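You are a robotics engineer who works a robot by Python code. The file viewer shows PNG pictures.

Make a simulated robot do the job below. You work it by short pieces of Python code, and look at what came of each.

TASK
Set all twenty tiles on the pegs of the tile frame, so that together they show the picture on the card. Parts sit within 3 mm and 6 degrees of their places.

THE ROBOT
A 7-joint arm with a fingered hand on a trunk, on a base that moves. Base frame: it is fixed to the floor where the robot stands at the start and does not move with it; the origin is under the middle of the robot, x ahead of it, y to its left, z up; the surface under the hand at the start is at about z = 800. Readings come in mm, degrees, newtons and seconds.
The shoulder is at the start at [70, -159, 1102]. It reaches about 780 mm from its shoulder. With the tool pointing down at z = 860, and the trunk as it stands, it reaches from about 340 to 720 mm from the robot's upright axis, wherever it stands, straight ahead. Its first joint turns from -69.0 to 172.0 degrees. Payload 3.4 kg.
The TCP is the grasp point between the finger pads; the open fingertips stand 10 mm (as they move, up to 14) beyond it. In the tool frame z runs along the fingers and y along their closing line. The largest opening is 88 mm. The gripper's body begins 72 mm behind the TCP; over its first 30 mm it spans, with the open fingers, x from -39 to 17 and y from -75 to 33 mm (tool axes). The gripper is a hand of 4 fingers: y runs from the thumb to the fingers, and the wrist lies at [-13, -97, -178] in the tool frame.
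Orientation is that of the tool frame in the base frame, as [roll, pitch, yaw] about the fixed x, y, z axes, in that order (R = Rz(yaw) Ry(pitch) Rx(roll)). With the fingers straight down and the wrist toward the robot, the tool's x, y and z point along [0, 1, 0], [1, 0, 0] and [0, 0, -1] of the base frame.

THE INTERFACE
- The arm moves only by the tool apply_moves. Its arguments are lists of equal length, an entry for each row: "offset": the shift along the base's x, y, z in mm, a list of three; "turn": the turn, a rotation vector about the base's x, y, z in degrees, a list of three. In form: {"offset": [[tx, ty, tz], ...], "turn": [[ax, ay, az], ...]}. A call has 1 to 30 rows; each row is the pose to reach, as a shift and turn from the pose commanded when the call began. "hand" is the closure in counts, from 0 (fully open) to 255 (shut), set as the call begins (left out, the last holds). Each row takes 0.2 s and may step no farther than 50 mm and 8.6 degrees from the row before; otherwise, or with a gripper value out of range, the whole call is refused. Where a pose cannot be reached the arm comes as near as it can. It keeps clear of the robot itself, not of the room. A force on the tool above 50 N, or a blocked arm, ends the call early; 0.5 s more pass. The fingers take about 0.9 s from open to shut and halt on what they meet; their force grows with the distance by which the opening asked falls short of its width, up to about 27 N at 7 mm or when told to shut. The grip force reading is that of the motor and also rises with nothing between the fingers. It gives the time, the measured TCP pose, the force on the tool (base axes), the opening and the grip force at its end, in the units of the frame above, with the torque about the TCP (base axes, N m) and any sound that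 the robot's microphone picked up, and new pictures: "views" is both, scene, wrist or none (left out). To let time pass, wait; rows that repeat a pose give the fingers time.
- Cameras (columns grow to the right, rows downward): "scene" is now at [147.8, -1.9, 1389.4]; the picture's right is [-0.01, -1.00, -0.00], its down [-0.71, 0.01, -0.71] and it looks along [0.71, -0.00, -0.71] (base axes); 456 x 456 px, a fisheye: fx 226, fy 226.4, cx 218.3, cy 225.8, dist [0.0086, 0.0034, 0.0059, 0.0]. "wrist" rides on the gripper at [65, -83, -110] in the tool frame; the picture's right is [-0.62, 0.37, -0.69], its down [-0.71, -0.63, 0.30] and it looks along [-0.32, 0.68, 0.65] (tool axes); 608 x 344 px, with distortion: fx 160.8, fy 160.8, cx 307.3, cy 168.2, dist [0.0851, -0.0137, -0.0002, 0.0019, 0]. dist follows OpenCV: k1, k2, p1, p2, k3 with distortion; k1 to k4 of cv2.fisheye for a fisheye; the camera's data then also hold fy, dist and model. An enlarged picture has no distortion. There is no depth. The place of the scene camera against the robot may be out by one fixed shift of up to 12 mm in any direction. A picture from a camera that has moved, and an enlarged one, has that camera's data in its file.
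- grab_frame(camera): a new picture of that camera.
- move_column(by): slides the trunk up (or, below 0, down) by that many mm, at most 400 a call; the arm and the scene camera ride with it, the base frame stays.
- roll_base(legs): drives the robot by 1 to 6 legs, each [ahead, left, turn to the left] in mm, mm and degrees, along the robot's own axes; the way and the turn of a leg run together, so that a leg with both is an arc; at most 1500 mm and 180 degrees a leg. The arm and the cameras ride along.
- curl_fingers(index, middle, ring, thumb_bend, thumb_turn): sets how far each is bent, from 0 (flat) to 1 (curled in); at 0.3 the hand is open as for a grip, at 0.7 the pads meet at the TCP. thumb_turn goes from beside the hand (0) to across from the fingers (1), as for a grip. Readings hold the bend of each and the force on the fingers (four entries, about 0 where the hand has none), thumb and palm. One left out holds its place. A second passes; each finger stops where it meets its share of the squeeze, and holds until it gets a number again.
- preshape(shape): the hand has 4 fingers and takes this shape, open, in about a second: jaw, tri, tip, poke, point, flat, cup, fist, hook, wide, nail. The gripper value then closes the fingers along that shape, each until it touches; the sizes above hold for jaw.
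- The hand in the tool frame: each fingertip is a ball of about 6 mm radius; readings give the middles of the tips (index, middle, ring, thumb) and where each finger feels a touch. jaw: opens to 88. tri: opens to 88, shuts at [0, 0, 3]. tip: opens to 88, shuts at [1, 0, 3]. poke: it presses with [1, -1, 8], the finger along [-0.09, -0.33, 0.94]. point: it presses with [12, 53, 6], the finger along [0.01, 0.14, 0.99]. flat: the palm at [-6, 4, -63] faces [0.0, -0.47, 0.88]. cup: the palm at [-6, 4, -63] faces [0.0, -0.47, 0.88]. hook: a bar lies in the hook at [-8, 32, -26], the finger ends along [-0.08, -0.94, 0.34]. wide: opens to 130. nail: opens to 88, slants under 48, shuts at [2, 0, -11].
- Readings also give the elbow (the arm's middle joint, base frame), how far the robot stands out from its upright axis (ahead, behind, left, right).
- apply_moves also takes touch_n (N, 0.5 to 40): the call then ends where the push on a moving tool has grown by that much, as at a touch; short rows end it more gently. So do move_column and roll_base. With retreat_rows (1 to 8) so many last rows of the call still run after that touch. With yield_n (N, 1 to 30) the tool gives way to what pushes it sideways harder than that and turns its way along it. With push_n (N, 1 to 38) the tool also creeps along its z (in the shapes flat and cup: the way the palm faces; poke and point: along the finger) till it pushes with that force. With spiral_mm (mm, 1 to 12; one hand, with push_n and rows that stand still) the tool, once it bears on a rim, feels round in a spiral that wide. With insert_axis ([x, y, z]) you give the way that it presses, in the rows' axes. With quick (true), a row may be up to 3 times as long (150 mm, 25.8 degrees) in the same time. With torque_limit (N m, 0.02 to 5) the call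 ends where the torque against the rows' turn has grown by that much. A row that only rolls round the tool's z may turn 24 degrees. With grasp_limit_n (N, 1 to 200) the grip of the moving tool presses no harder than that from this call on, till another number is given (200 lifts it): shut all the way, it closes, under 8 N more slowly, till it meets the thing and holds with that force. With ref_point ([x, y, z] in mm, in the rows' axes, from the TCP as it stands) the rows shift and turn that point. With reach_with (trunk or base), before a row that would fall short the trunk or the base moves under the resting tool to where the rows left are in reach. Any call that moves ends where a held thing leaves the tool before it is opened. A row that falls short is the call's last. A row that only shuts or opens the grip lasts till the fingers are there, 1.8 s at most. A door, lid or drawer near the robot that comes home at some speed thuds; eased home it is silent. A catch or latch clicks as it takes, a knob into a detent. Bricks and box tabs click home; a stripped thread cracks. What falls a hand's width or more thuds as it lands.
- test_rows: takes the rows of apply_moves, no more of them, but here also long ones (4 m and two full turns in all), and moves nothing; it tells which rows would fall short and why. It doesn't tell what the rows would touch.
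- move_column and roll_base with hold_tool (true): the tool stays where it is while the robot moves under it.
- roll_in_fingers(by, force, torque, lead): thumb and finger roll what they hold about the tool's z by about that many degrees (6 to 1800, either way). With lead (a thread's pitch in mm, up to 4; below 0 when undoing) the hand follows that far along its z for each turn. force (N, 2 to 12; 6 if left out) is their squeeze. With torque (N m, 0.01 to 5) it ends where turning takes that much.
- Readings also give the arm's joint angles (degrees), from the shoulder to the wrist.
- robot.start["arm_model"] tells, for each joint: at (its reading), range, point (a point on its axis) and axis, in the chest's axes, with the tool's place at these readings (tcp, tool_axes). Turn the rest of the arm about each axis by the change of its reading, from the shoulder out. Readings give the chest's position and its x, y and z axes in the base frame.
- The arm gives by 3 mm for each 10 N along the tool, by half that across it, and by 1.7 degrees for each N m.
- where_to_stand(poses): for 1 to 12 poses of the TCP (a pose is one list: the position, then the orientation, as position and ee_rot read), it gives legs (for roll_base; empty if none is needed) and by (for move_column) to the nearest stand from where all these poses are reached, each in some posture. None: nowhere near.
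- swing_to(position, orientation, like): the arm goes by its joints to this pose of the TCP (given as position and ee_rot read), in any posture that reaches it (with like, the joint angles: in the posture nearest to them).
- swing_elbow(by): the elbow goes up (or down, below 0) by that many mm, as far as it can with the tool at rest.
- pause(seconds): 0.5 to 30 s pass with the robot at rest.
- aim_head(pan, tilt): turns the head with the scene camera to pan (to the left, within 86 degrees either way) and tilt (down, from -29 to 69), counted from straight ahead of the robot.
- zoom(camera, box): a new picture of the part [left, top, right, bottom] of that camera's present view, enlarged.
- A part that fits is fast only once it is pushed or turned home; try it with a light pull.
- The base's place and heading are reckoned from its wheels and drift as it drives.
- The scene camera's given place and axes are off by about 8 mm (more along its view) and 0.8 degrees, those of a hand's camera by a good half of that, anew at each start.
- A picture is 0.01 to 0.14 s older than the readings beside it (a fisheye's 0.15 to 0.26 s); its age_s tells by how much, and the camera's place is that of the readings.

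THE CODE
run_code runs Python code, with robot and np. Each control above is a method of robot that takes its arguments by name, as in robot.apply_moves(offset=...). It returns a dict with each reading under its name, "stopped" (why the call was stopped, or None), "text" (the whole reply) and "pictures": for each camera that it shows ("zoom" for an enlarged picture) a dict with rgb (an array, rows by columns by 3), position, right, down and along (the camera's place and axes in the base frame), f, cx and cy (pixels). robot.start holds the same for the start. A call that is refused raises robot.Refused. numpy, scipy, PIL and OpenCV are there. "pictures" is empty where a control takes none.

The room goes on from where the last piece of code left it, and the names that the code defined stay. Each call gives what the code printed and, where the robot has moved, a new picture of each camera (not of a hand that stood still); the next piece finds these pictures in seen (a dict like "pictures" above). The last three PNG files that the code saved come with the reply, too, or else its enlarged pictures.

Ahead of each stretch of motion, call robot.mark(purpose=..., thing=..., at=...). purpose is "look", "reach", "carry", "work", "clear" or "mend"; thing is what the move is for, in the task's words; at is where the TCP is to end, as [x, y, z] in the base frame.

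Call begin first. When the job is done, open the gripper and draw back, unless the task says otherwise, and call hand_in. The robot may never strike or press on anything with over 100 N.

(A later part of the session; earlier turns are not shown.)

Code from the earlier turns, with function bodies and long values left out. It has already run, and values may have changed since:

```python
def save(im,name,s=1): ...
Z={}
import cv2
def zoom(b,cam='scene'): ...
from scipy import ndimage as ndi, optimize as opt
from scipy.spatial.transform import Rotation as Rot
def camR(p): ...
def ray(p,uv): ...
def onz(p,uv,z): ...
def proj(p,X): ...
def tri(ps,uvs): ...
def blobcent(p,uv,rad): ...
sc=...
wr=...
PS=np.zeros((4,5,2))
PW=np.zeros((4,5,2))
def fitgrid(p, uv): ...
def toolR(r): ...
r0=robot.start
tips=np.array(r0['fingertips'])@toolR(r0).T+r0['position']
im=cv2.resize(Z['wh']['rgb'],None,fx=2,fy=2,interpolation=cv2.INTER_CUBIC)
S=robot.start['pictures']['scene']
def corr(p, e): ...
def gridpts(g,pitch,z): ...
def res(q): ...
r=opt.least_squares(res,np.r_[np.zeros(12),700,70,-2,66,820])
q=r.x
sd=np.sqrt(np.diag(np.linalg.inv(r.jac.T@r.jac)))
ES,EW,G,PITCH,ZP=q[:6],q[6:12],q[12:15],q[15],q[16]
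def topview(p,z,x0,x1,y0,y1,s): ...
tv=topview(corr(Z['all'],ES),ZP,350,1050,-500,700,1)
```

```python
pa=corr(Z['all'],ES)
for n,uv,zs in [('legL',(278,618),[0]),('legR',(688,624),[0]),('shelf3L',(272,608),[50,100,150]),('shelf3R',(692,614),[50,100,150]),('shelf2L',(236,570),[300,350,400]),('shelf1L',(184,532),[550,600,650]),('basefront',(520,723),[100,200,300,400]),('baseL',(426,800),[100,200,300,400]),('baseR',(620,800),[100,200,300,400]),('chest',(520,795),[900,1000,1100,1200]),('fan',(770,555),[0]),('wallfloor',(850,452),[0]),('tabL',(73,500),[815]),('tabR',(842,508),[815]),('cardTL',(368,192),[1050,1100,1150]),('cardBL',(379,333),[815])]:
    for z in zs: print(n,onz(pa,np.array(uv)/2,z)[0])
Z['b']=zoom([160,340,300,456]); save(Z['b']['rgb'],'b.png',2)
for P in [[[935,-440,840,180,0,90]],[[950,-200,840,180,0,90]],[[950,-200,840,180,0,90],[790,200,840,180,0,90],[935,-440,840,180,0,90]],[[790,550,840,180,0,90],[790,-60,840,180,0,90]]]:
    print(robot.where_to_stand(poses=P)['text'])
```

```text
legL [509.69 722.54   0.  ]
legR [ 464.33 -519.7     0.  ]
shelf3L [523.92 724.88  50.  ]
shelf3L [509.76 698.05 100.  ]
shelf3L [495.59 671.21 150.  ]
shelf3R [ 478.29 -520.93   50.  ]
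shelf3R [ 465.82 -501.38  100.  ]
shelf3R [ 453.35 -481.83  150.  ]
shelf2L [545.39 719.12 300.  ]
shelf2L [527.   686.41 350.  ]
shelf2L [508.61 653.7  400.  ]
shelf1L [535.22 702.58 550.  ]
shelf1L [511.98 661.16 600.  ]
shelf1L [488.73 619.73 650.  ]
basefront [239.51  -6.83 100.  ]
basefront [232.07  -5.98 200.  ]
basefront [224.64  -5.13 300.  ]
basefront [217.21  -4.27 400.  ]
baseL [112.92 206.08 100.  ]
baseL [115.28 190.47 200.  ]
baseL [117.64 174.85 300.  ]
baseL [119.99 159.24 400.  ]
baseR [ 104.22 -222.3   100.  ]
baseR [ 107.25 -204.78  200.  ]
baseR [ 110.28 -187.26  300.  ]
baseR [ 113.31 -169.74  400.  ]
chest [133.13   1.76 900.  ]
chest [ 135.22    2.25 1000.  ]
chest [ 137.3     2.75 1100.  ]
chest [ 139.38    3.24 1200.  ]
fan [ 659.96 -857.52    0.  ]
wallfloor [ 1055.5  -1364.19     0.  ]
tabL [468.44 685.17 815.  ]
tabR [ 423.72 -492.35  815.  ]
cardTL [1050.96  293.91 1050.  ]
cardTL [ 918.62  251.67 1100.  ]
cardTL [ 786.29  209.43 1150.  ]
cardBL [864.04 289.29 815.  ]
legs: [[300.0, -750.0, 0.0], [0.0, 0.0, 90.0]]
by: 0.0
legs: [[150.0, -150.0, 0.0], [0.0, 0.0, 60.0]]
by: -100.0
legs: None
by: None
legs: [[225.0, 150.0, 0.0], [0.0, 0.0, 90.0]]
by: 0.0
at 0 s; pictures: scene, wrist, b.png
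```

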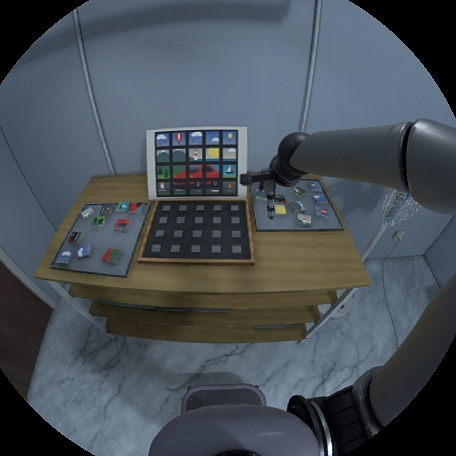

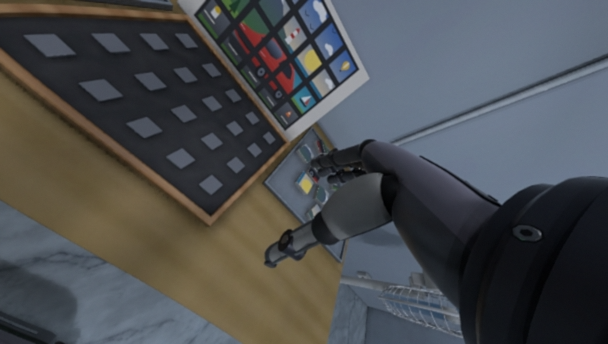

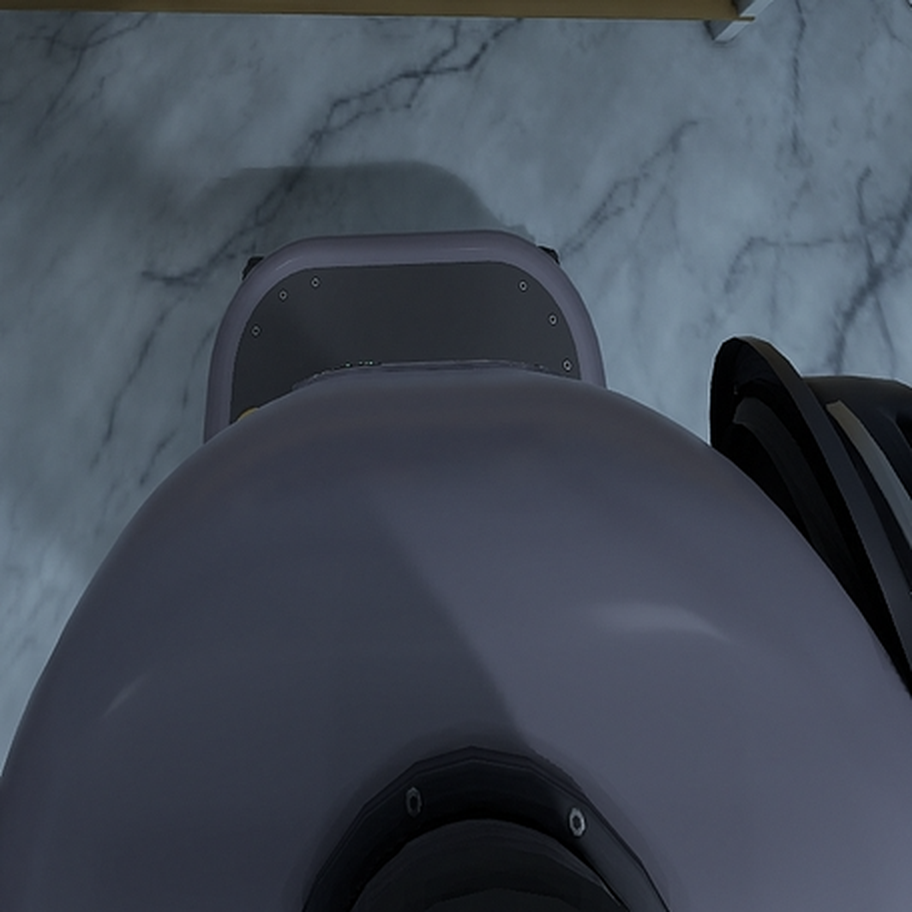

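```python
# card cells by homography
Z['card2']=zoom([150,126,242,200]); pc=Z['card2']
save(pc['rgb'],'card.png',2)
# from the earlier card zoom (2x px): outer corners of cells
src=np.array([[76,193],[826,189],[817,787],[122,786]])/2-0.25
def H_of(a,b): return cv2.findHomography(np.float32(a),np.float32(b))[0]
best=None
Tt=0.815
N=100;Pp=N/Tt
dst=np.array([[0,0],[4*Pp+N,0],[4*Pp+N,3*Pp+N],[0,3*Pp+N]])+20-.5
H=H_of(src,dst)
card=cv2.warpPerspective(Z['card']['rgb'],H,(640,520),flags=cv2.INTER_CUBIC)
save(card,'cardrect.png',1.5)
g=card.astype(float).max(2)
def edges(prof):
    d=np.abs(np.gradient(ndi.gaussian_filter1d(prof,1)))
    from scipy.signal import find_peaks
    pk,_=find_peaks(d,height=6,distance=8)
    return [round(k+0.5*(d[k-1]-d[k+1])/(d[k-1]-2*d[k]+d[k+1]),1) for k in pk]
print(edges(g[105:116].mean(0))); print(edges(g[:,598:608].mean(1)))
```

```text
[np.float64(6.2), np.float64(19.1), np.float64(117.0), np.float64(142.4), np.float64(186.0), np.float64(196.5), np.float64(240.3), np.float64(265.7), np.float64(348.8), np.float64(363.6), np.float64(389.1), np.float64(486.9), np.float64(512.3), np.float64(610.2), np.float64(623.0)]
[np.float64(5.7), np.float64(18.8), np.float64(117.0), np.float64(142.4), np.float64(156.7), np.float64(170.2), np.float64(222.9), np.float64(240.4), np.float64(265.9), np.float64(349.6), np.float64(363.7), np.float64(389.0), np.float64(466.1), np.float64(486.9), np.float64(499.7)]
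at 0 s; pictures: card.png, cardrect.png
```

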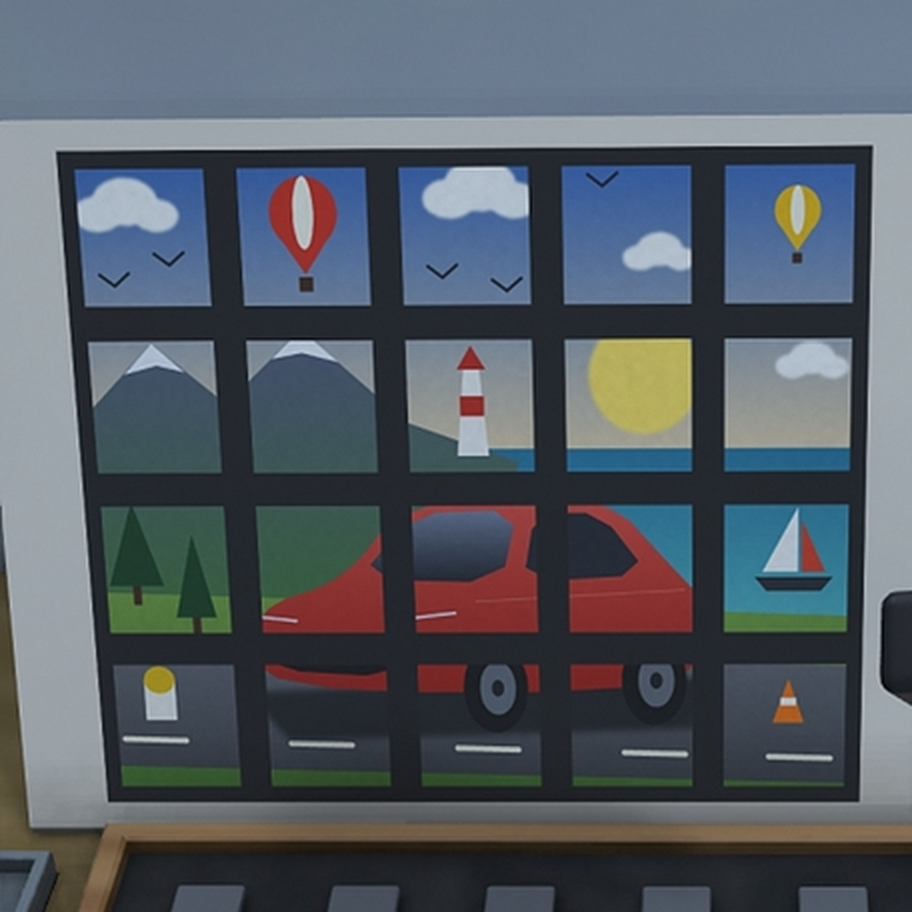

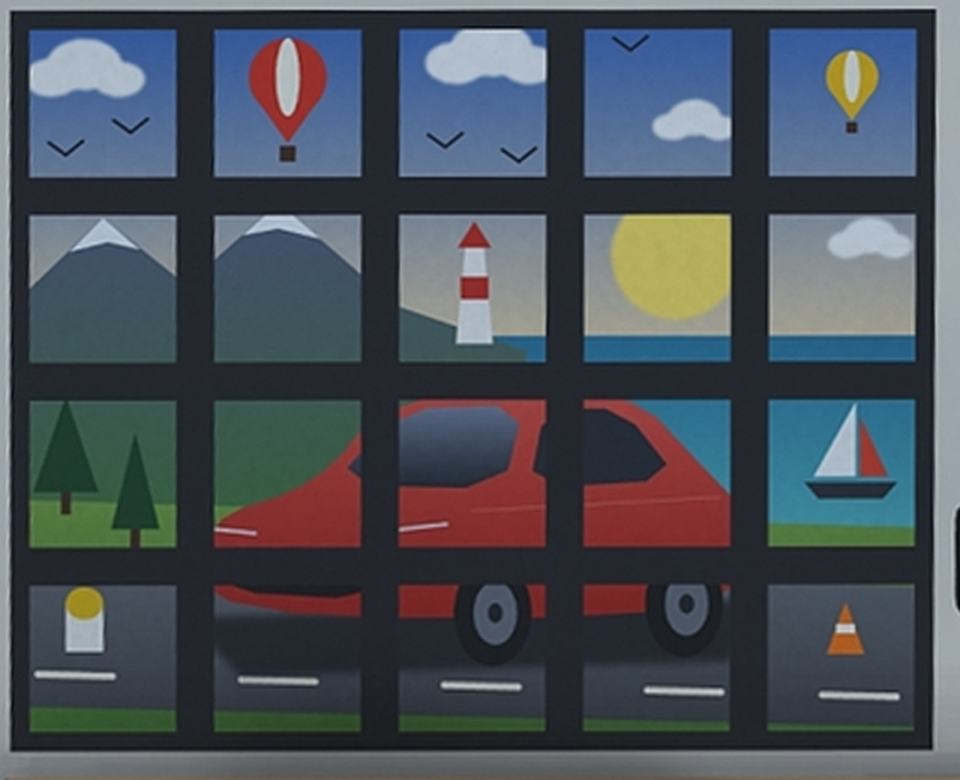

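```python
TM={}
for i in range(4):
    for j in range(5):
        cx=68.05+123.3*j; cy=67.9+123.35*i
        M=np.float32([[98/128,0,cx-63.5*98/128],[0,98/128,cy-63.5*98/128]])
        TM[i,j]=cv2.warpAffine(card,M,(128,128),flags=cv2.INTER_CUBIC|cv2.WARP_INVERSE_MAP).astype(np.float32)
def tilepts(x,y,yaw,z,size,n=128,ext=1.0):
    t=((np.arange(n)+.5)/n-.5)*size*ext; V,U=np.meshgrid(t,t,indexing='ij')
    a,b=-V,-U; c,s=np.cos(np.radians(yaw)),np.sin(np.radians(yaw))
    return np.c_[(x+c*a-s*b).ravel(),(y+s*a+c*b).ravel(),np.full(n*n,z)]
def warp(p,X,n,img=None):
    uv=proj(p,X).astype(np.float32).reshape(n,n,2)
    im=p['rgb'].astype(np.float32) if img is None else img
    return np.stack([ndi.map_coordinates(im[...,k],[uv[...,1],uv[...,0]],order=1,cval=np.nan) for k in range(3)],-1)
def tile_res(p,im,T,x,y,yaw,z,size,n=64,m=4):
    W=warp(p,tilepts(x,y,yaw,z,size,n),n,im)
    ok=np.isfinite(W[...,0]); W=np.nan_to_num(W)
    W=cv2.GaussianBlur(W,(0,0),.8)[m:-m,m:-m]; T=T[m:-m,m:-m]; ok=ok[m:-m,m:-m]
    w=ok.astype(float)
    for it in range(3):
        g=(W*T*w[...,None]).sum((0,1))/((T*T*w[...,None]).sum((0,1))+1e-6)
        e=(W/np.maximum(g,.3)-T); w=ok/(1+(np.linalg.norm(e,axis=2)/20)**2)
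    e[~ok]=15
    return e.ravel()
T64={k:cv2.GaussianBlur(cv2.resize(v,(64,64),interpolation=cv2.INTER_AREA),(0,0),.8) for k,v in TM.items()}
def fit_tile(p,k,x,y,yaw,z,size,free=False):
    im=p['rgb'].astype(np.float32)
    f=lambda q: tile_res(p,im,T64[k],x+q[0],y+q[1],yaw+q[2],z,size+(q[3] if free else 0))
    r=opt.least_squares(lambda q:f(q-10),np.full(4 if free else 3,10.),loss='cauchy',f_scale=10,diff_step=0.01,max_nfev=25)
    q=r.x-10
    return np.r_[x+q[0],y+q[1],yaw+q[2],size+(q[3] if free else 0)],np.mean(np.minimum(np.abs(r.fun),40))
def projraw(p,X):
    c=(np.atleast_2d(X)-p['position'])@camR(p).T
    if p.get('model')=='fisheye':
        r=np.hypot(c[:,0],c[:,1]); th=np.arctan2(r,c[:,2]); k=p['dist']; td=th*(1+k[0]*th**2+k[1]*th**4+k[2]*th**6+k[3]*th**8)
        return np.c_[p['f']*td*c[:,0]/r+p['cx'],p['fy']*td*c[:,1]/r+p['cy']]
    return cv2.projectPoints(c,np.zeros(3),np.zeros(3),np.array([[p['f'],0,p['cx']],[0,p['fy'],p['cy']],[0,0,1.]]),p['dist'])[0][:,0]
# corners (2x px) listed as picture TL,TR,BR,BL
man={(1,4):('l1',[(304,368),(177,437),(122,382),(249,317)]),(3,4):('l1',[(541,303),(501,385),(373,392),(415,310)]),(2,4):('l1',[(719,289),(684,369),(556,369),(598,288)]),
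(2,3):('l1',[(866,292),(851,373),(719,384),(741,301)]),(2,0):('l1',[(421,508),(269,532),(292,441),(434,419)]),(2,2):('l1',[(661,564),(533,547),(602,452),(727,466)]),
(3,2):('l2',[(237,390),(307,294),(426,299),(359,395)]),(0,0):('l2',[(346,534),(371,427),(511,398),(493,497)]),(0,2):('l2',[(156,479),(289,479),(215,594),(77,594)]),(2,1):('l2',[(828,456),(745,563),(629,533),(715,428)]),
(1,0):('r1',[(499,460),(552,537),(431,554),(381,476)]),(1,2):('r1',[(476,577),(613,602),(608,693),(463,661)]),(0,1):('r1',[(793,517),(806,604),(665,588),(657,502)]),(0,3):('r1',[(800,452),(680,461),(628,388),(743,379)]),
(0,4):('r1',[(622,333),(594,267),(708,267),(742,333)]),(3,0):('r1',[(406,354),(485,315),(578,372),(498,412)]),(1,3):('r1',[(335,498),(355,584),(220,585),(205,498)]),(3,3):('r1',[(354,481),(226,481),(212,404),(335,404)]),(1,1):('r1',[(56,359),(175,362),(180,436),(54,430)])}
ZT=ZP+8
TIL={};ims=[]
for k,(n,c) in man.items():
    X=onz(corr(Z[n],ES),np.array(c)/2-.25,ZT); ce=X.mean(0); up=X[0]+X[1]-X[2]-X[3]; lf=X[0]+X[3]-X[1]-X[2]
    yaw=np.degrees(np.arctan2(up[1]-lf[0],up[0]+lf[1]))
    u=projraw(corr(S,ES),ce)[0]
    p=corr(zoom([u[0]-25,u[1]-25,u[0]+25,u[1]+25]),ES)
    q,e=fit_tile(p,k,ce[0],ce[1],yaw,ZT,52,True); TIL[k]=q[:3]
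    print(k,ce[:2],round(yaw,1),np.linalg.norm(up)/2,np.linalg.norm(lf)/2,'|',q,round(e,1))
    W=np.nan_to_num(warp(p,tilepts(*q[:3],ZT,q[3],160,1.25),160)); ims.append(np.vstack([W,cv2.copyMakeBorder(TM[k],16,16,16,16,0)]))
ims.append(ims[0]*0)
save(np.vstack([np.hstack(ims[:7]),np.hstack(ims[7:14]),np.hstack(ims[14:]+[ims[0]*0])]).clip(0,255),'tiles.png')
```

```text
(1, 4) [779.82 546.51] -131.6 48.928574284059856 51.51847723956953 | [ 780.89  547.64 -132.28   50.5 ] 1.2
(3, 4) [793.92 453.95] -87.8 50.471964084947274 50.40688855578026 | [794.49 455.09 -87.02  50.99] 1.9
(2, 4) [803.09 383.21] -91.7 51.36833045641624 50.2771520510122 | [803.57 384.35 -92.41  50.7 ] 2.3
(2, 3) [795.44 318.17] -84.8 51.18649805786533 51.105673128492434 | [795.73 318.6  -85.01  50.34] 2.5
(2, 0) [720.86 467.45] -167.1 50.701267500953996 52.71828575702196 | [ 720.85  468.65 -167.18   50.78] 1.8
(2, 2) [700.08 356.15] 168.7 51.36103750446234 51.04677315016595 | [700.45 356.93 168.12  50.74] 1.6
(3, 2) [639.62 543.81] 86.2 51.69904370034732 52.153472855163024 | [640.63 544.85  84.52  50.87] 5.1
(0, 0) [576.47 475.1 ] 106.2 50.96430297342513 52.048191875079304 | [576.98 476.77 106.    50.43] 1.4
(0, 2) [544.98 552.79] -1.0 51.82832429329978 51.41097554436357 | [545.48 553.55  -1.4   50.6 ] 2.4
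(2, 1) [558.19 353.45] -107.4 50.751208268603754 51.44546820515854 | [ 558.8   354.48 -108.09   50.49] 0.9
(1, 0) [ 780.09 -309.88] -80.8 51.52867590483631 48.88856875994385 | [ 780.26 -310.92  -80.88   50.96] 1.1
(1, 2) [ 706.28 -317.82] -19.9 50.41808109667105 51.51710770768577 | [ 706.05 -318.04  -20.46   50.81] 1.4
(0, 1) [ 749.07 -405.98] -103.9 52.02644121641903 52.55977868221 | [ 748.79 -406.6  -105.25   50.79] 1.8
(0, 3) [ 832.08 -428.79] -174.6 49.8933695034991 51.50307610760413 | [ 831.89 -429.72 -174.06   50.89] 1.6
(0, 4) [ 918.48 -438.83] 87.0 52.33393408975299 51.00276343366831 | [ 917.9  -439.55   88.05   51.01] 1.7
(3, 0) [ 874.66 -347.27] 33.1 51.1348461724453 50.27647867698828 | [ 875.34 -347.43   33.14   50.9 ] 2.3
(1, 3) [ 761.86 -230.17] -93.0 52.59889698608311 51.874936640076726 | [ 763.   -231.95  -97.05   49.91] 4.5
(3, 3) [ 823.57 -244.55] 176.8 51.107895960521695 52.33936629703141 | [ 823.72 -245.03  176.33   50.67] 5.4
(1, 1) [ 856.96 -180.36] -6.9 50.858071031691814 52.207782001201316 | [ 858.09 -176.48   -0.99   43.89] 5.2
at 0 s; pictures: tiles.png
```

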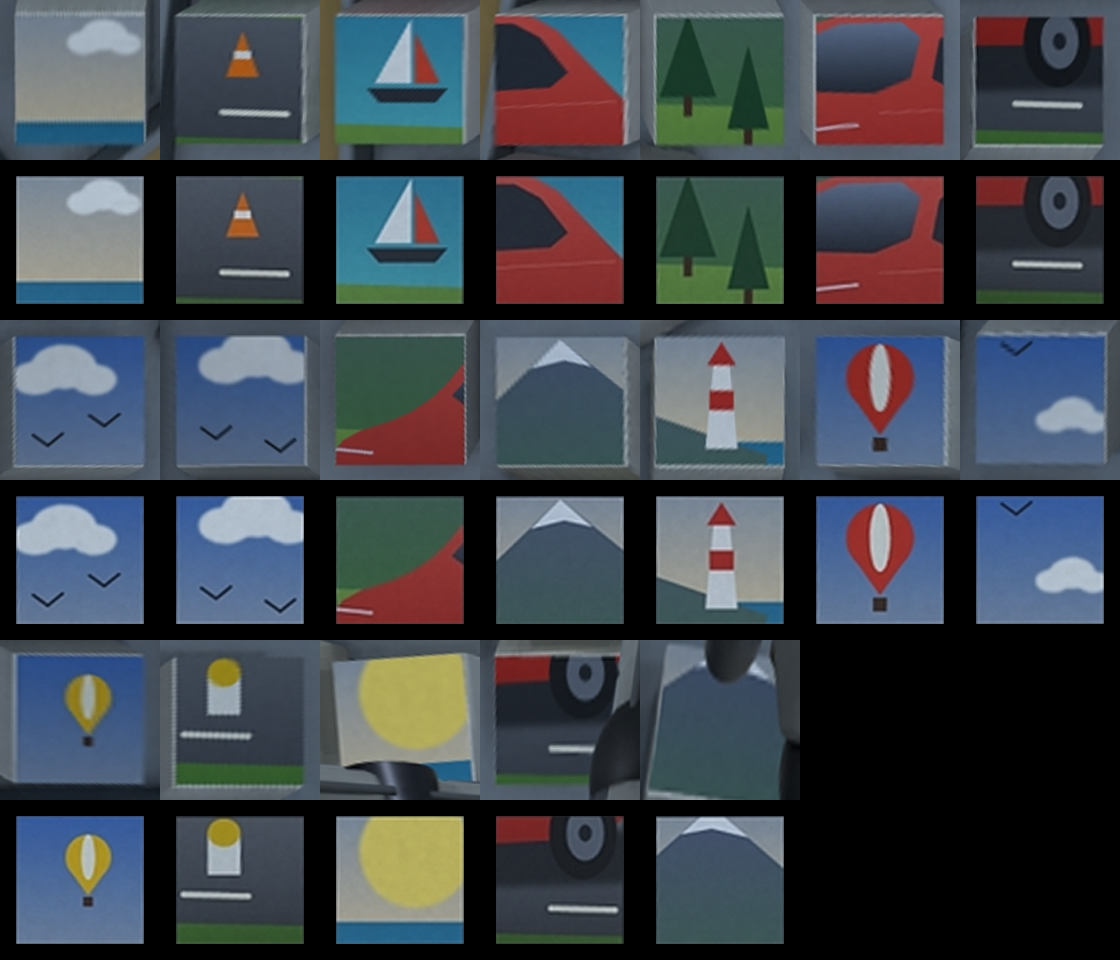

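```python
def vh(n,top,bot,z):
    p=corr(Z[n],ES); X=onz(p,np.array(top)/2-.25,z)[0]
    r=opt.least_squares(lambda h:(proj(p,X-[0,0,h[0]])[0]*2+.5-bot),[10.]); return X,r.x[0].round(1),r.fun
print('tile',vh('r1',(665,588),(655,613),830),vh('r1',(806,604),(798,631),830),vh('l1',(556,369),(566,395),830),vh('l1',(661,564),(671,591),830),vh('l2',(215,594),(232,618),830),sep='\n')
print('tray rim outer',vh('r1',(68,730),(64,754),825),vh('l2',(856,668),(866,688),825))
print('tray rim inner',vh('l1',(212,295),(216,306),825),vh('l1',(905,305),(906,320),825),vh('r1',(703,238),(700,251),825))
print('frame outer',vh('f1',(50,814),(68,853),832),'inner',vh('f1',(329,82),(334,98),832),'peg',vh('f1',(240,699),(243,710),830))
pw=corr(Z['w2'],EW); X=onz(pw,np.array([(617,146),(664,151),(686,217),(640,222)])/2-.25,830); print(X)
X=onz(pw,np.array([(545,325),(602,393),(566,457),(503,388)])/2-.25,830); print(X,X.mean(0))
X=onz(pw,np.array([(556,164),(605,235),(566,272),(513,201)])/2-.25,830); print(X,X.mean(0))
pf=corr(Z['frame'],ES)
print('frame inner',onz(pf,np.array([(190,284),(804,285),(845,697),(59,692)])/2-.25,832))
print('frame outer',onz(pf,np.array([(177,273),(821,274),(873,720),(26,712)])/2-.25,832))
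AM=robot.start['arm_model']; Q0=np.array(AM['at']); AX=np.array(AM['axis']); AX/=np.linalg.norm(AX,axis=1)[:,None]; PT=np.array(AM['point']); RG=np.array(AM['range'])
R0=np.array(AM['tool_axes']).T; T0=np.array(AM['tcp'])
def rodr(a,t):
    K=np.array([[0,-a[2],a[1]],[a[2],0,-a[0]],[-a[1],a[0],0]]); return np.eye(3)+np.sin(t)*K+(1-np.cos(t))*K@K
def fk(q):
    R=np.eye(3);t=np.zeros(3);ax=[];pt=[]
    for i in range(7):
        ax.append(R@AX[i]);pt.append(R@PT[i]+t)
        Ri=rodr(AX[i],np.radians(q[i]-Q0[i])); t=t+R@(PT[i]-Ri@PT[i]); R=R@Ri
    return R@T0+t,R@R0,np.array(ax),np.array(pt)
for e in [2,10,20,30,45,60,104,144]:
    q=Q0.copy();q[3]=e;_,_,_,pt=fk(q);print(e,np.linalg.norm(pt[5]-pt[1]))
print(fk([0,0,0,0,0,0,0]))
```

```text
tile
(array([ 737.93, -379.15,  830.  ]), np.float64(13.4), array([-0.71, -0.31]))
(array([ 727.03, -430.63,  830.  ]), np.float64(13.4), array([-4.47, -2.25]))
(array([788.36, 415.58, 830.  ]), np.float64(13.7), array([ 2.15, -1.05]))
(array([677.77, 341.38, 830.  ]), np.float64(14.2), array([ 2.45, -1.18]))
(array([523.97, 535.31, 830.  ]), np.float64(13.4), array([ 3.93, -4.15]))
tray rim outer (array([ 673.56, -135.12,  825.  ]), np.float64(13.2), array([0.05, 0.01])) (array([489.13, 290.07, 825.  ]), np.float64(13.1), array([ 1.82, -1.14]))
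tray rim inner (array([847.01, 582.76, 825.  ]), np.float64(5.4), array([ 2.06, -1.28])) (array([830.01, 283.73, 825.  ]), np.float64(7.7), array([ 3.42, -1.09])) (array([ 986.14, -483.97,  825.  ]), np.float64(6.9), array([-1.78, -0.69]))
frame outer (array([543.78, 258.53, 832.  ]), np.float64(17.2), array([ 0.75, -0.36])) inner (array([834.22, 236.73, 832.  ]), np.float64(6.9), array([-0.69,  0.18])) peg (array([580.66, 217.86, 830.  ]), np.float64(4.6), array([ 1.01, -0.38]))
[[ 957.54 -188.77  830.  ]
 [ 999.41 -220.43  830.  ]
 [ 971.05 -260.83  830.  ]
 [ 925.31 -231.33  830.  ]]
[[ 797.67 -211.22  830.  ]
 [ 796.21 -263.51  830.  ]
 [ 744.94 -261.24  830.  ]
 [ 745.23 -209.32  830.  ]] [ 771.01 -236.32  830.  ]
[[ 894.89 -162.11  830.  ]
 [ 888.46 -214.51  830.  ]
 [ 838.9  -205.23  830.  ]
 [ 843.3  -154.46  830.  ]] [ 866.39 -184.08  830.  ]
frame inner [[ 835.39  236.48  832.  ]
 [ 822.42 -108.79  832.  ]
 [ 542.26  -97.31  832.  ]
 [ 554.94  246.72  832.  ]]
frame outer [[ 845.51  245.56  832.  ]
 [ 831.76 -119.36  832.  ]
 [ 529.93 -107.83  832.  ]
 [ 544.69  258.72  832.  ]]
2 572.9259006135062
10 574.815380997643
20 573.2411679690643
30 567.3063048511115
45 550.3357494778644
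60 523.9540548694858
104 397.2633507456528
144 231.34554843482087
(array([  40.15, -145.99, -771.87]), array([[-0. ,  0.8, -0.6],
       [ 1. , -0. , -0. ],
       [-0. , -0.6, -0.8]]), array([[ 0., -1.,  0.],
       [-1., -0., -0.],
       [ 0., -0., -1.],
       [-0.,  1., -0.],
       [ 0., -0., -1.],
       [ 0., -1.,  0.],
       [ 0., -0., -1.]]), array([[  69.5 ,  -91.2 ,    0.4 ],
       [  69.48, -157.8 ,    0.52],
       [  69.5 , -157.89,  -83.4 ],
       [  41.07, -158.06, -279.27],
       [  69.61, -158.18, -372.75],
       [  69.72, -158.39, -571.5 ],
       [  69.81, -158.45, -626.54]]))
at 0 s; pictures: none, as the robot has not moved
```

```python
pb=corr(Z['b'],ES)
for uv in [(243,275),(250,258),(558,258),(550,247),(232,295),(265,255),(310,236),(515,234),(560,262),(592,310),(606,385),(205,430)]:
    print(uv,[onz(pb,np.array(uv)/2,z)[0][:2].round(0) for z in (60,150,250)])
def Rpsi(psi): return Rot.from_euler('xyz',[180,0,psi+90],degrees=True).as_matrix()
def Rz(a): return Rot.from_euler('z',a,degrees=True).as_matrix()
def ik(p,R,q,iters=60):
    q=np.array(q,float)
    for it in range(iters):
        t,Rr,ax,pt=fk(q); e=np.r_[p-t,200*Rot.from_matrix(R@Rr.T).as_rotvec()]
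        if np.linalg.norm(e)<.3: break
        J=np.vstack([np.cross(ax,t-pt).T,200*ax.T]); 
        dq=J.T@np.linalg.solve(J@J.T+100*np.eye(6),e); dq=np.degrees(dq); dq*=min(1,15/np.abs(dq).max())
        q=np.clip(q+dq,RG[:,0],RG[:,1])
    return q,np.linalg.norm(e)
r=robot.test_rows(offset=[[0,-200,-200],[0,-200,-230],[0,200,-230]],turn=[[0,0,-45],[0,0,-90],[0,0,90]]); print(r)
```

```text
(243, 275) [array([207., 187.]), array([202., 174.]), array([198., 161.])]
(250, 258) [array([222., 179.]), array([217., 168.]), array([211., 154.])]
(558, 258) [array([ 214., -200.]), array([ 209., -186.]), array([ 204., -171.])]
(550, 247) [array([ 225., -192.]), array([ 219., -179.]), array([ 213., -164.])]
(232, 295) [array([189., 198.]), array([186., 185.]), array([182., 170.])]
(265, 255) [array([225., 161.]), array([219., 150.]), array([213., 139.])]
(310, 236) [array([242., 106.]), array([235.,  99.]), array([228.,  92.])]
(515, 234) [array([ 238., -150.]), array([ 232., -140.]), array([ 225., -128.])]
(560, 262) [array([ 210., -202.]), array([ 206., -188.]), array([ 201., -173.])]
(592, 310) [array([ 167., -232.]), array([ 165., -217.]), array([ 163., -199.])]
(606, 385) [array([ 104., -236.]), array([ 107., -220.]), array([ 110., -202.])]
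(205, 430) [array([ 78., 216.]), array([ 83., 202.]), array([ 88., 186.])]
{'stopped': None, 'text': 'every row is in reach\nfingertips at the last pose, as now bent (base frame): [[532.0, 137.0, 833.0], [546.0, 138.0, 832.0], [560.0, 138.0, 835.0], [537.0, 38.0, 834.0]]', 'every row is in reach': '', 'fingertips at the last pose, as now bent (base frame)': [[532.0, 137.0, 833.0], [546.0, 138.0, 832.0], [560.0, 138.0, 835.0], [537.0, 38.0, 834.0]], 'pictures': {}}
at 0 s; pictures: scene, wrist
```

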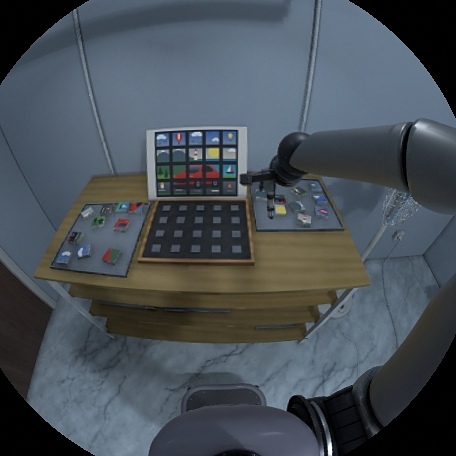

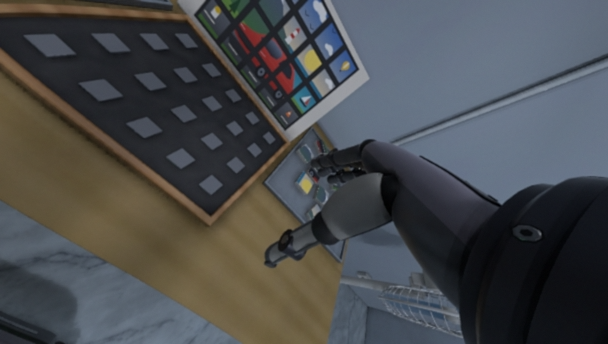

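```python
Z['lr']=zoom([285,280,361,356]); Z['ll']=zoom([55,275,135,355])
save(np.hstack([Z['ll']['rgb'],Z['lr']['rgb']]),'legs.png',1.5)
TIL[3,1]=np.array([956.,-222,55]); TIL[1,3]=np.array([763,-232,-91.5]); TIL[1,1]=np.array([858,-181,-8.])
for k in TIL:
    v=TIL[k]; c=np.array([147.8,4]); v[:2]=c+(v[:2]-c)*(1389-833)/(1389-838.3)
PEG=gridpts(G,PITCH,ZP).reshape(4,5,3)
def emu(stand,poses,dz=0):
    # poses: (x,y,z,psi) in world; stand: x,y,heading
    cur=np.array(r0['position']); off=[];turn=[];
    for (x,y,z,psi) in poses:
        p=Rz(-stand[2])@np.array([x-stand[0],y-stand[1],z-dz]); off.append((p-cur).tolist()); turn.append([0,0,psi-stand[2]-0.1])
    return robot.test_rows(offset=off,turn=turn)['text']
st=(174,-205,58)
plan=[((1,2),-20.),((1,0),-81),((1,3),-92),((1,1),-8),((3,3),-94),((0,1),-15),((3,0),33),((3,1),-35),((0,3),-84),((0,4),-2)]
for k,psi in plan:
    t=TIL[k]; d=(G[2]-t[2]+180)%360-180
    if abs(d)>160: d=d%360
    g=PEG[k]
    print(k,psi,round(psi+d),emu(st,[(t[0],t[1],880,psi),(t[0],t[1],835,psi),(t[0],t[1],880,psi),((t[0]+g[0])/2-30,(t[1]+g[1])/2,890,psi+d/2),(g[0],g[1],880,psi+d),(g[0],g[1],840,psi+d)]).split('fingertips')[0])
```

```text
(1, 2) -20.0 -2 would fall short: row 1 (row 1: joint 4 at its end (1 is at the shoulder); short by 237.0 mm and 33.0 degrees; another posture of the arm reaches the last pose; with reach_with the robot looks for a place from which the rows are in reach)

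(1, 0) -81 -2 every row is in reach

(1, 3) -92 -3 every row is in reach

(1, 1) -8 -2 every row is in reach

(3, 3) -94 87 every row is in reach

(0, 1) -15 88 every row is in reach

(3, 0) 33 -2 every row is in reach

(3, 1) -35 -92 every row is in reach

(0, 3) -84 88 every row is in reach

(0, 4) -2 -92 every row is in reach
at 0 s; pictures: scene, wrist, legs.png
```

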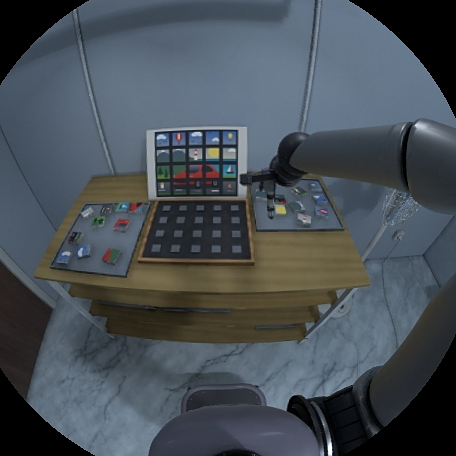

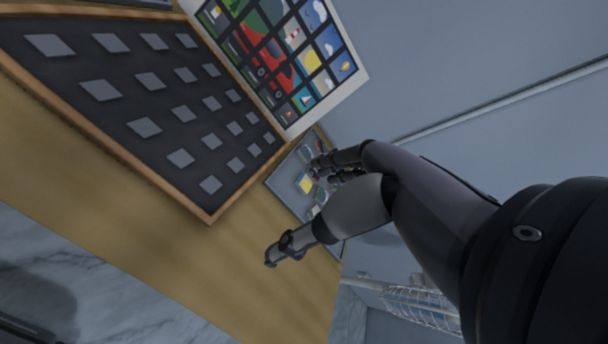

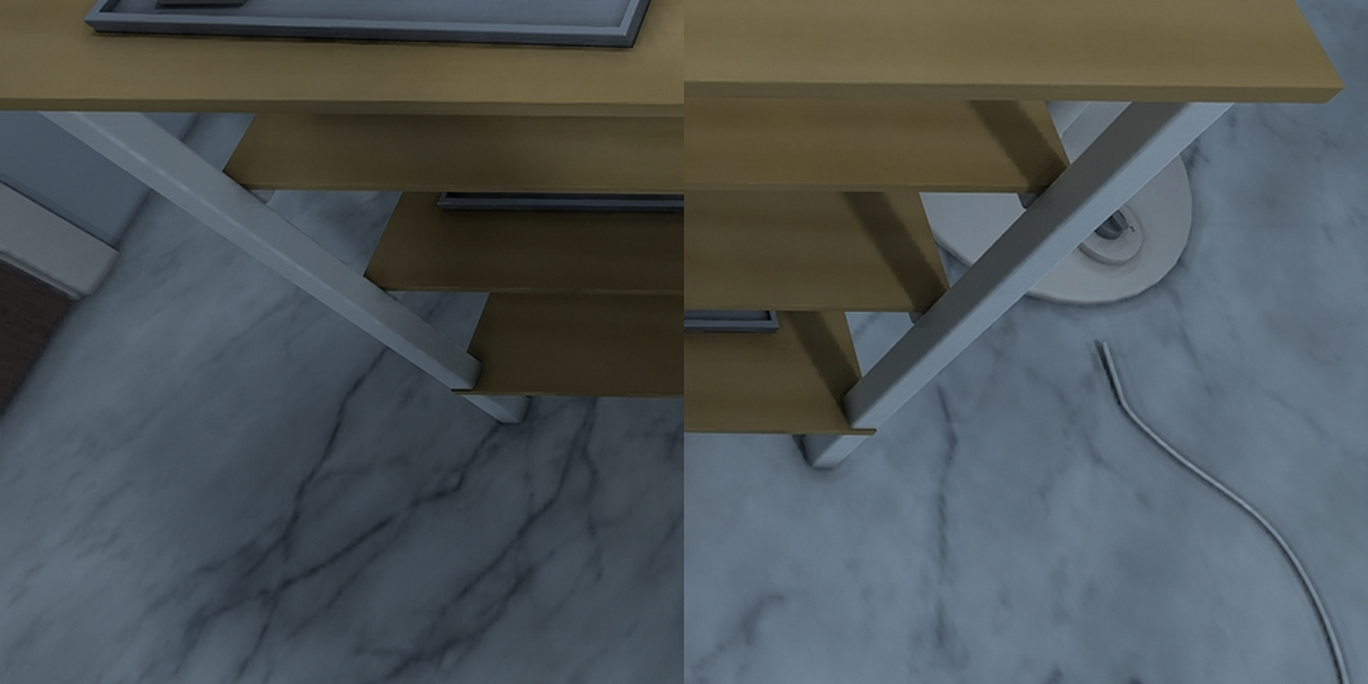

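```python
L=onz(corr(Z['ll'],ES),np.array([[503,423],[521,422]])/1.5,0); Rr=onz(corr(Z['lr'],ES),np.array([[814-684,468],[833-684,468]])/1.5,0); print(L,Rr)
for z in (80,100,120,140): print(z,onz(corr(Z['ll'],ES),np.array([[452,389]])/1.5,z),onz(corr(Z['lr'],ES),np.array([[877-684,431]])/1.5,z))
def shoulder(st,dz=0): return np.r_[np.array(st[:2])+(Rz(st[2])@[69.5,-158,0])[:2],1102.5+dz]
def wrist(p,psi): return np.array(p,float)+Rpsi(psi)@[-12.5,-97,-178]
def wrap(a): return (a+180)%360-180
RIGHT=[(1,2),(1,0),(1,3),(1,1),(3,3),(0,1),(3,0),(3,1),(0,3),(0,4)]
def table(keys,st,dz=0):
    Sx=shoulder(st,dz); print('shoulder',Sx)
    for k in keys:
        t=TIL[k]; g=PEG[k]; s=''
        for m in (0,90,180,-90):
            a=wrap(t[2]+m); b=wrap(G[2]+m)
            s+=' | pick %4d (%3d) place %4d (%3d)'%(a,np.linalg.norm(wrist([t[0],t[1],835],a)-Sx),b,np.linalg.norm(wrist([g[0],g[1],840],b)-Sx))
        print(k,s)
table(RIGHT,st)
LEFT=[k for k in TIL if k not in RIGHT]
table(LEFT,(225,390,0))
```

```text
[[500.69 703.89   0.  ]
 [501.21 683.97   0.  ]] [[ 455.89 -485.76    0.  ]
 [ 455.47 -503.45    0.  ]]
80 [[514.26 730.88  80.  ]] [[ 465.6  -522.73   80.  ]]
100 [[508.61 719.81 100.  ]] [[ 460.69 -514.71  100.  ]]
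120 [[502.96 708.74 120.  ]] [[ 455.78 -506.68  120.  ]]
140 [[497.31 697.67 140.  ]] [[ 450.87 -498.65  140.  ]]
shoulder [ 344.82 -229.79 1102.5 ]
(1, 2)  | pick  -20 (293) place   -2 (410) | pick   69 (401) place   87 (441) | pick  159 (483) place  177 (570) | pick -110 (398) place  -92 (546)
(1, 0)  | pick  -80 (423) place   -2 (513) | pick    9 (376) place   87 (518) | pick   99 (509) place  177 (653) | pick -170 (545) place  -92 (650)
(1, 3)  | pick  -91 (433) place   -2 (365) | pick   -1 (339) place   87 (413) | pick   88 (454) place  177 (535) | pick  178 (529) place  -92 (498)
(1, 1)  | pick   -8 (434) place   -2 (460) | pick   82 (528) place   87 (477) | pick  172 (625) place  177 (609) | pick  -98 (548) place  -92 (596)
(3, 3)  | pick  176 (589) place   -2 (284) | pick  -93 (493) place   87 (299) | pick   -3 (398) place  177 (428) | pick   86 (512) place  -92 (417)
(0, 1)  | pick -105 (440) place   -2 (501) | pick  -15 (365) place   87 (530) | pick   74 (492) place  177 (660) | pick  164 (549) place  -92 (637)
(3, 0)  | pick   33 (506) place   -2 (459) | pick  123 (638) place   87 (432) | pick -146 (621) place  177 (569) | pick  -56 (484) place  -92 (589)
(3, 1)  | pick   55 (586) place   -2 (399) | pick  145 (712) place   87 (382) | pick -125 (676) place  177 (518) | pick  -35 (542) place  -92 (530)
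(0, 3)  | pick -174 (622) place   -2 (415) | pick  -84 (491) place   87 (474) | pick    5 (467) place  177 (592) | pick   95 (603) place  -92 (547)
(0, 4)  | pick   88 (672) place   -2 (382) | pick  178 (713) place   87 (457) | pick  -91 (589) place  177 (567) | pick   -1 (539) place  -92 (508)
shoulder [ 294.5  232.  1102.5]
(1, 4)  | pick -132 (685) place   -2 (451) | pick  -42 (565) place   87 (587) | pick   47 (506) place  177 (597) | pick  137 (637) place  -92 (464)
(3, 4)  | pick  -87 (592) place   -2 (364) | pick    2 (469) place   87 (495) | pick   92 (547) place  177 (485) | pick -177 (656) place  -92 (350)
(2, 4)  | pick  -92 (573) place   -2 (404) | pick   -2 (452) place   87 (539) | pick   87 (534) place  177 (540) | pick  177 (640) place  -92 (406)
(2, 3)  | pick  -85 (528) place   -2 (360) | pick    4 (427) place   87 (496) | pick   94 (535) place  177 (511) | pick -175 (619) place  -92 (381)
(2, 0)  | pick -167 (598) place   -2 (283) | pick  -77 (526) place   87 (404) | pick   12 (408) place  177 (471) | pick  102 (497) place  -92 (372)
(2, 2)  | pick  168 (530) place   -2 (324) | pick -101 (484) place   87 (458) | pick  -11 (353) place  177 (489) | pick   78 (414) place  -92 (367)
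(3, 2)  | pick   84 (426) place   -2 (272) | pick  174 (558) place   87 (406) | pick  -95 (549) place  177 (428) | pick   -5 (413) place  -92 (304)
(0, 0)  | pick  105 (373) place   -2 (410) | pick -164 (482) place   87 (529) | pick  -74 (429) place  177 (600) | pick   15 (301) place  -92 (498)
(0, 2)  | pick   -1 (364) place   -2 (439) | pick   88 (361) place   87 (571) | pick  178 (495) place  177 (615) | pick  -91 (497) place  -92 (494)
(2, 1)  | pick -108 (373) place   -2 (297) | pick  -18 (241) place   87 (427) | pick   71 (267) place  177 (476) | pick  161 (390) place  -92 (364)
at 0 s; pictures: none, as the robot has not moved
```

```python
def brief(r,keys=('time','position','ee_rot','contact_force','grip_width','gripper_force','joint angles','elbow')):
    print(r['stopped'],*[f"{k}={r.get(k)}" for k in keys])
robot.mark(purpose='reach',thing='the tiles in the right tray',at=[554,190,1064])
v=Rz(-29)@np.array([110,-205,0])*(np.radians(29)/np.sin(np.radians(29)))
r=robot.roll_base(legs=[[float(v[0]),float(v[1]),58]]); print(r['text'])
r=robot.aim_head(pan=-52,tilt=52); print(r['text'])
```

```text
time: 3.1
position: [484.9, 196.7, 1063.7]
ee_rot: [-180.0, 0.0, 149.4]
contact_force: [0.2, -0.1, 0.2]
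wrist_torque: [-0.01, -0.01, -0.01]
grip_width: 87.5
gripper_force: 0.0
shape: jaw
bend: [0.3, 0.3, 0.3, 0.3, 0.97]
finger forces: [0.0, 0.0, 0.0, 0.0, 0.0, 0.0]
fingertips: [[4.5, 49.1, 2.1], [-8.8, 50.1, 3.0], [-23.5, 50.1, -0.2], [0.4, -50.5, 0.9]]
joint angles: [162.2, 10.0, 14.0, 104.0, -38.8, -28.0, 35.5]
elbow: [378.8, -156.9, 1357.4]
trunk travel left (down, up): [-725.0, 115.0]
robot x, y, heading: [111.9, -210.7, 59.4]
stands out: [601.0, 240.0, 265.0, 263.0]
chest position: [114.9, -208.4, 1102.8]
chest axes: [[0.5091, 0.8607, -0.0005], [-0.8607, 0.5091, 0.0001], [0.0003, 0.0004, 1.0]]
head pan, tilt: [-0.4, 45.1]
time: 4.7
position: [484.9, 195.7, 1063.7]
ee_rot: [-180.0, -0.1, 149.4]
contact_force: [0.4, 0.3, 0.4]
wrist_torque: [-0.02, 0.0, -0.01]
grip_width: 87.5
gripper_force: 0.0
shape: jaw
bend: [0.3, 0.3, 0.3, 0.3, 0.97]
finger forces: [0.0, 0.1, 0.0, 0.0, 0.0, 0.0]
fingertips: [[4.5, 49.1, 2.1], [-8.8, 50.1, 3.0], [-23.5, 50.1, -0.2], [0.4, -50.5, 0.9]]
joint angles: [162.2, 10.1, 14.0, 104.0, -38.8, -28.0, 35.5]
elbow: [378.8, -156.9, 1357.4]
trunk travel left (down, up): [-725.0, 115.0]
robot x, y, heading: [111.9, -210.8, 59.4]
stands out: [601.0, 240.0, 265.0, 263.0]
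chest position: [116.9, -208.5, 1101.6]
chest axes: [[0.5095, 0.8605, -0.0005], [-0.8605, 0.5095, 0.0009], [0.001, -0.0001, 1.0]]
head pan, tilt: [-52.0, 51.9]
at 5 s; pictures: scene, wrist
```

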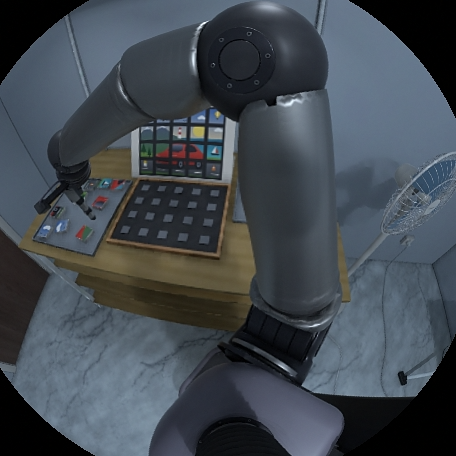

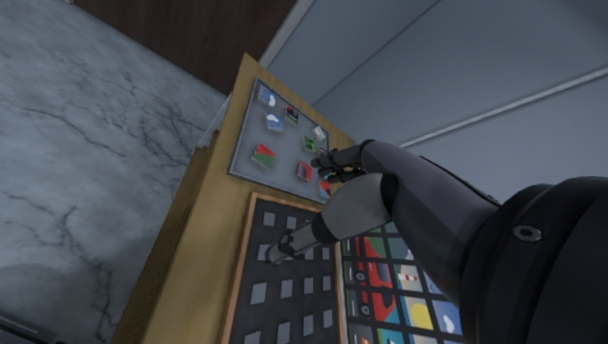

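```python
r1=r; S1=r['pictures']['scene']
Z['b2']=zoom([150,290,350,440]); save(Z['b2']['rgb'].astype(float).__mul__(1.8).clip(0,255),'b2.png',2)
Z['fr2']=zoom([105,165,240,270]); save(Z['fr2']['rgb'],'fr2.png',2)
Z['w4']=zoom([200,170,360,344],'wrist'); save(Z['w4']['rgb'],'w4.png',2)
print({a:b for a,b in S1.items() if a!='rgb'})
```

```text
{'position': array([ 230.2, -154.9, 1378.2]), 'right': array([ 0.13, -0.99, -0.  ]), 'down': array([-0.78, -0.1 , -0.62]), 'along': array([ 0.61,  0.08, -0.79]), 'f': 226.0, 'cx': 218.3, 'cy': 225.8, 'fy': 226.4, 'dist': array([0.01, 0.  , 0.01, 0.  ]), 'model': 'fisheye', 'age_s': 0.175}
at 5 s; pictures: b2.png, fr2.png, w4.png
```

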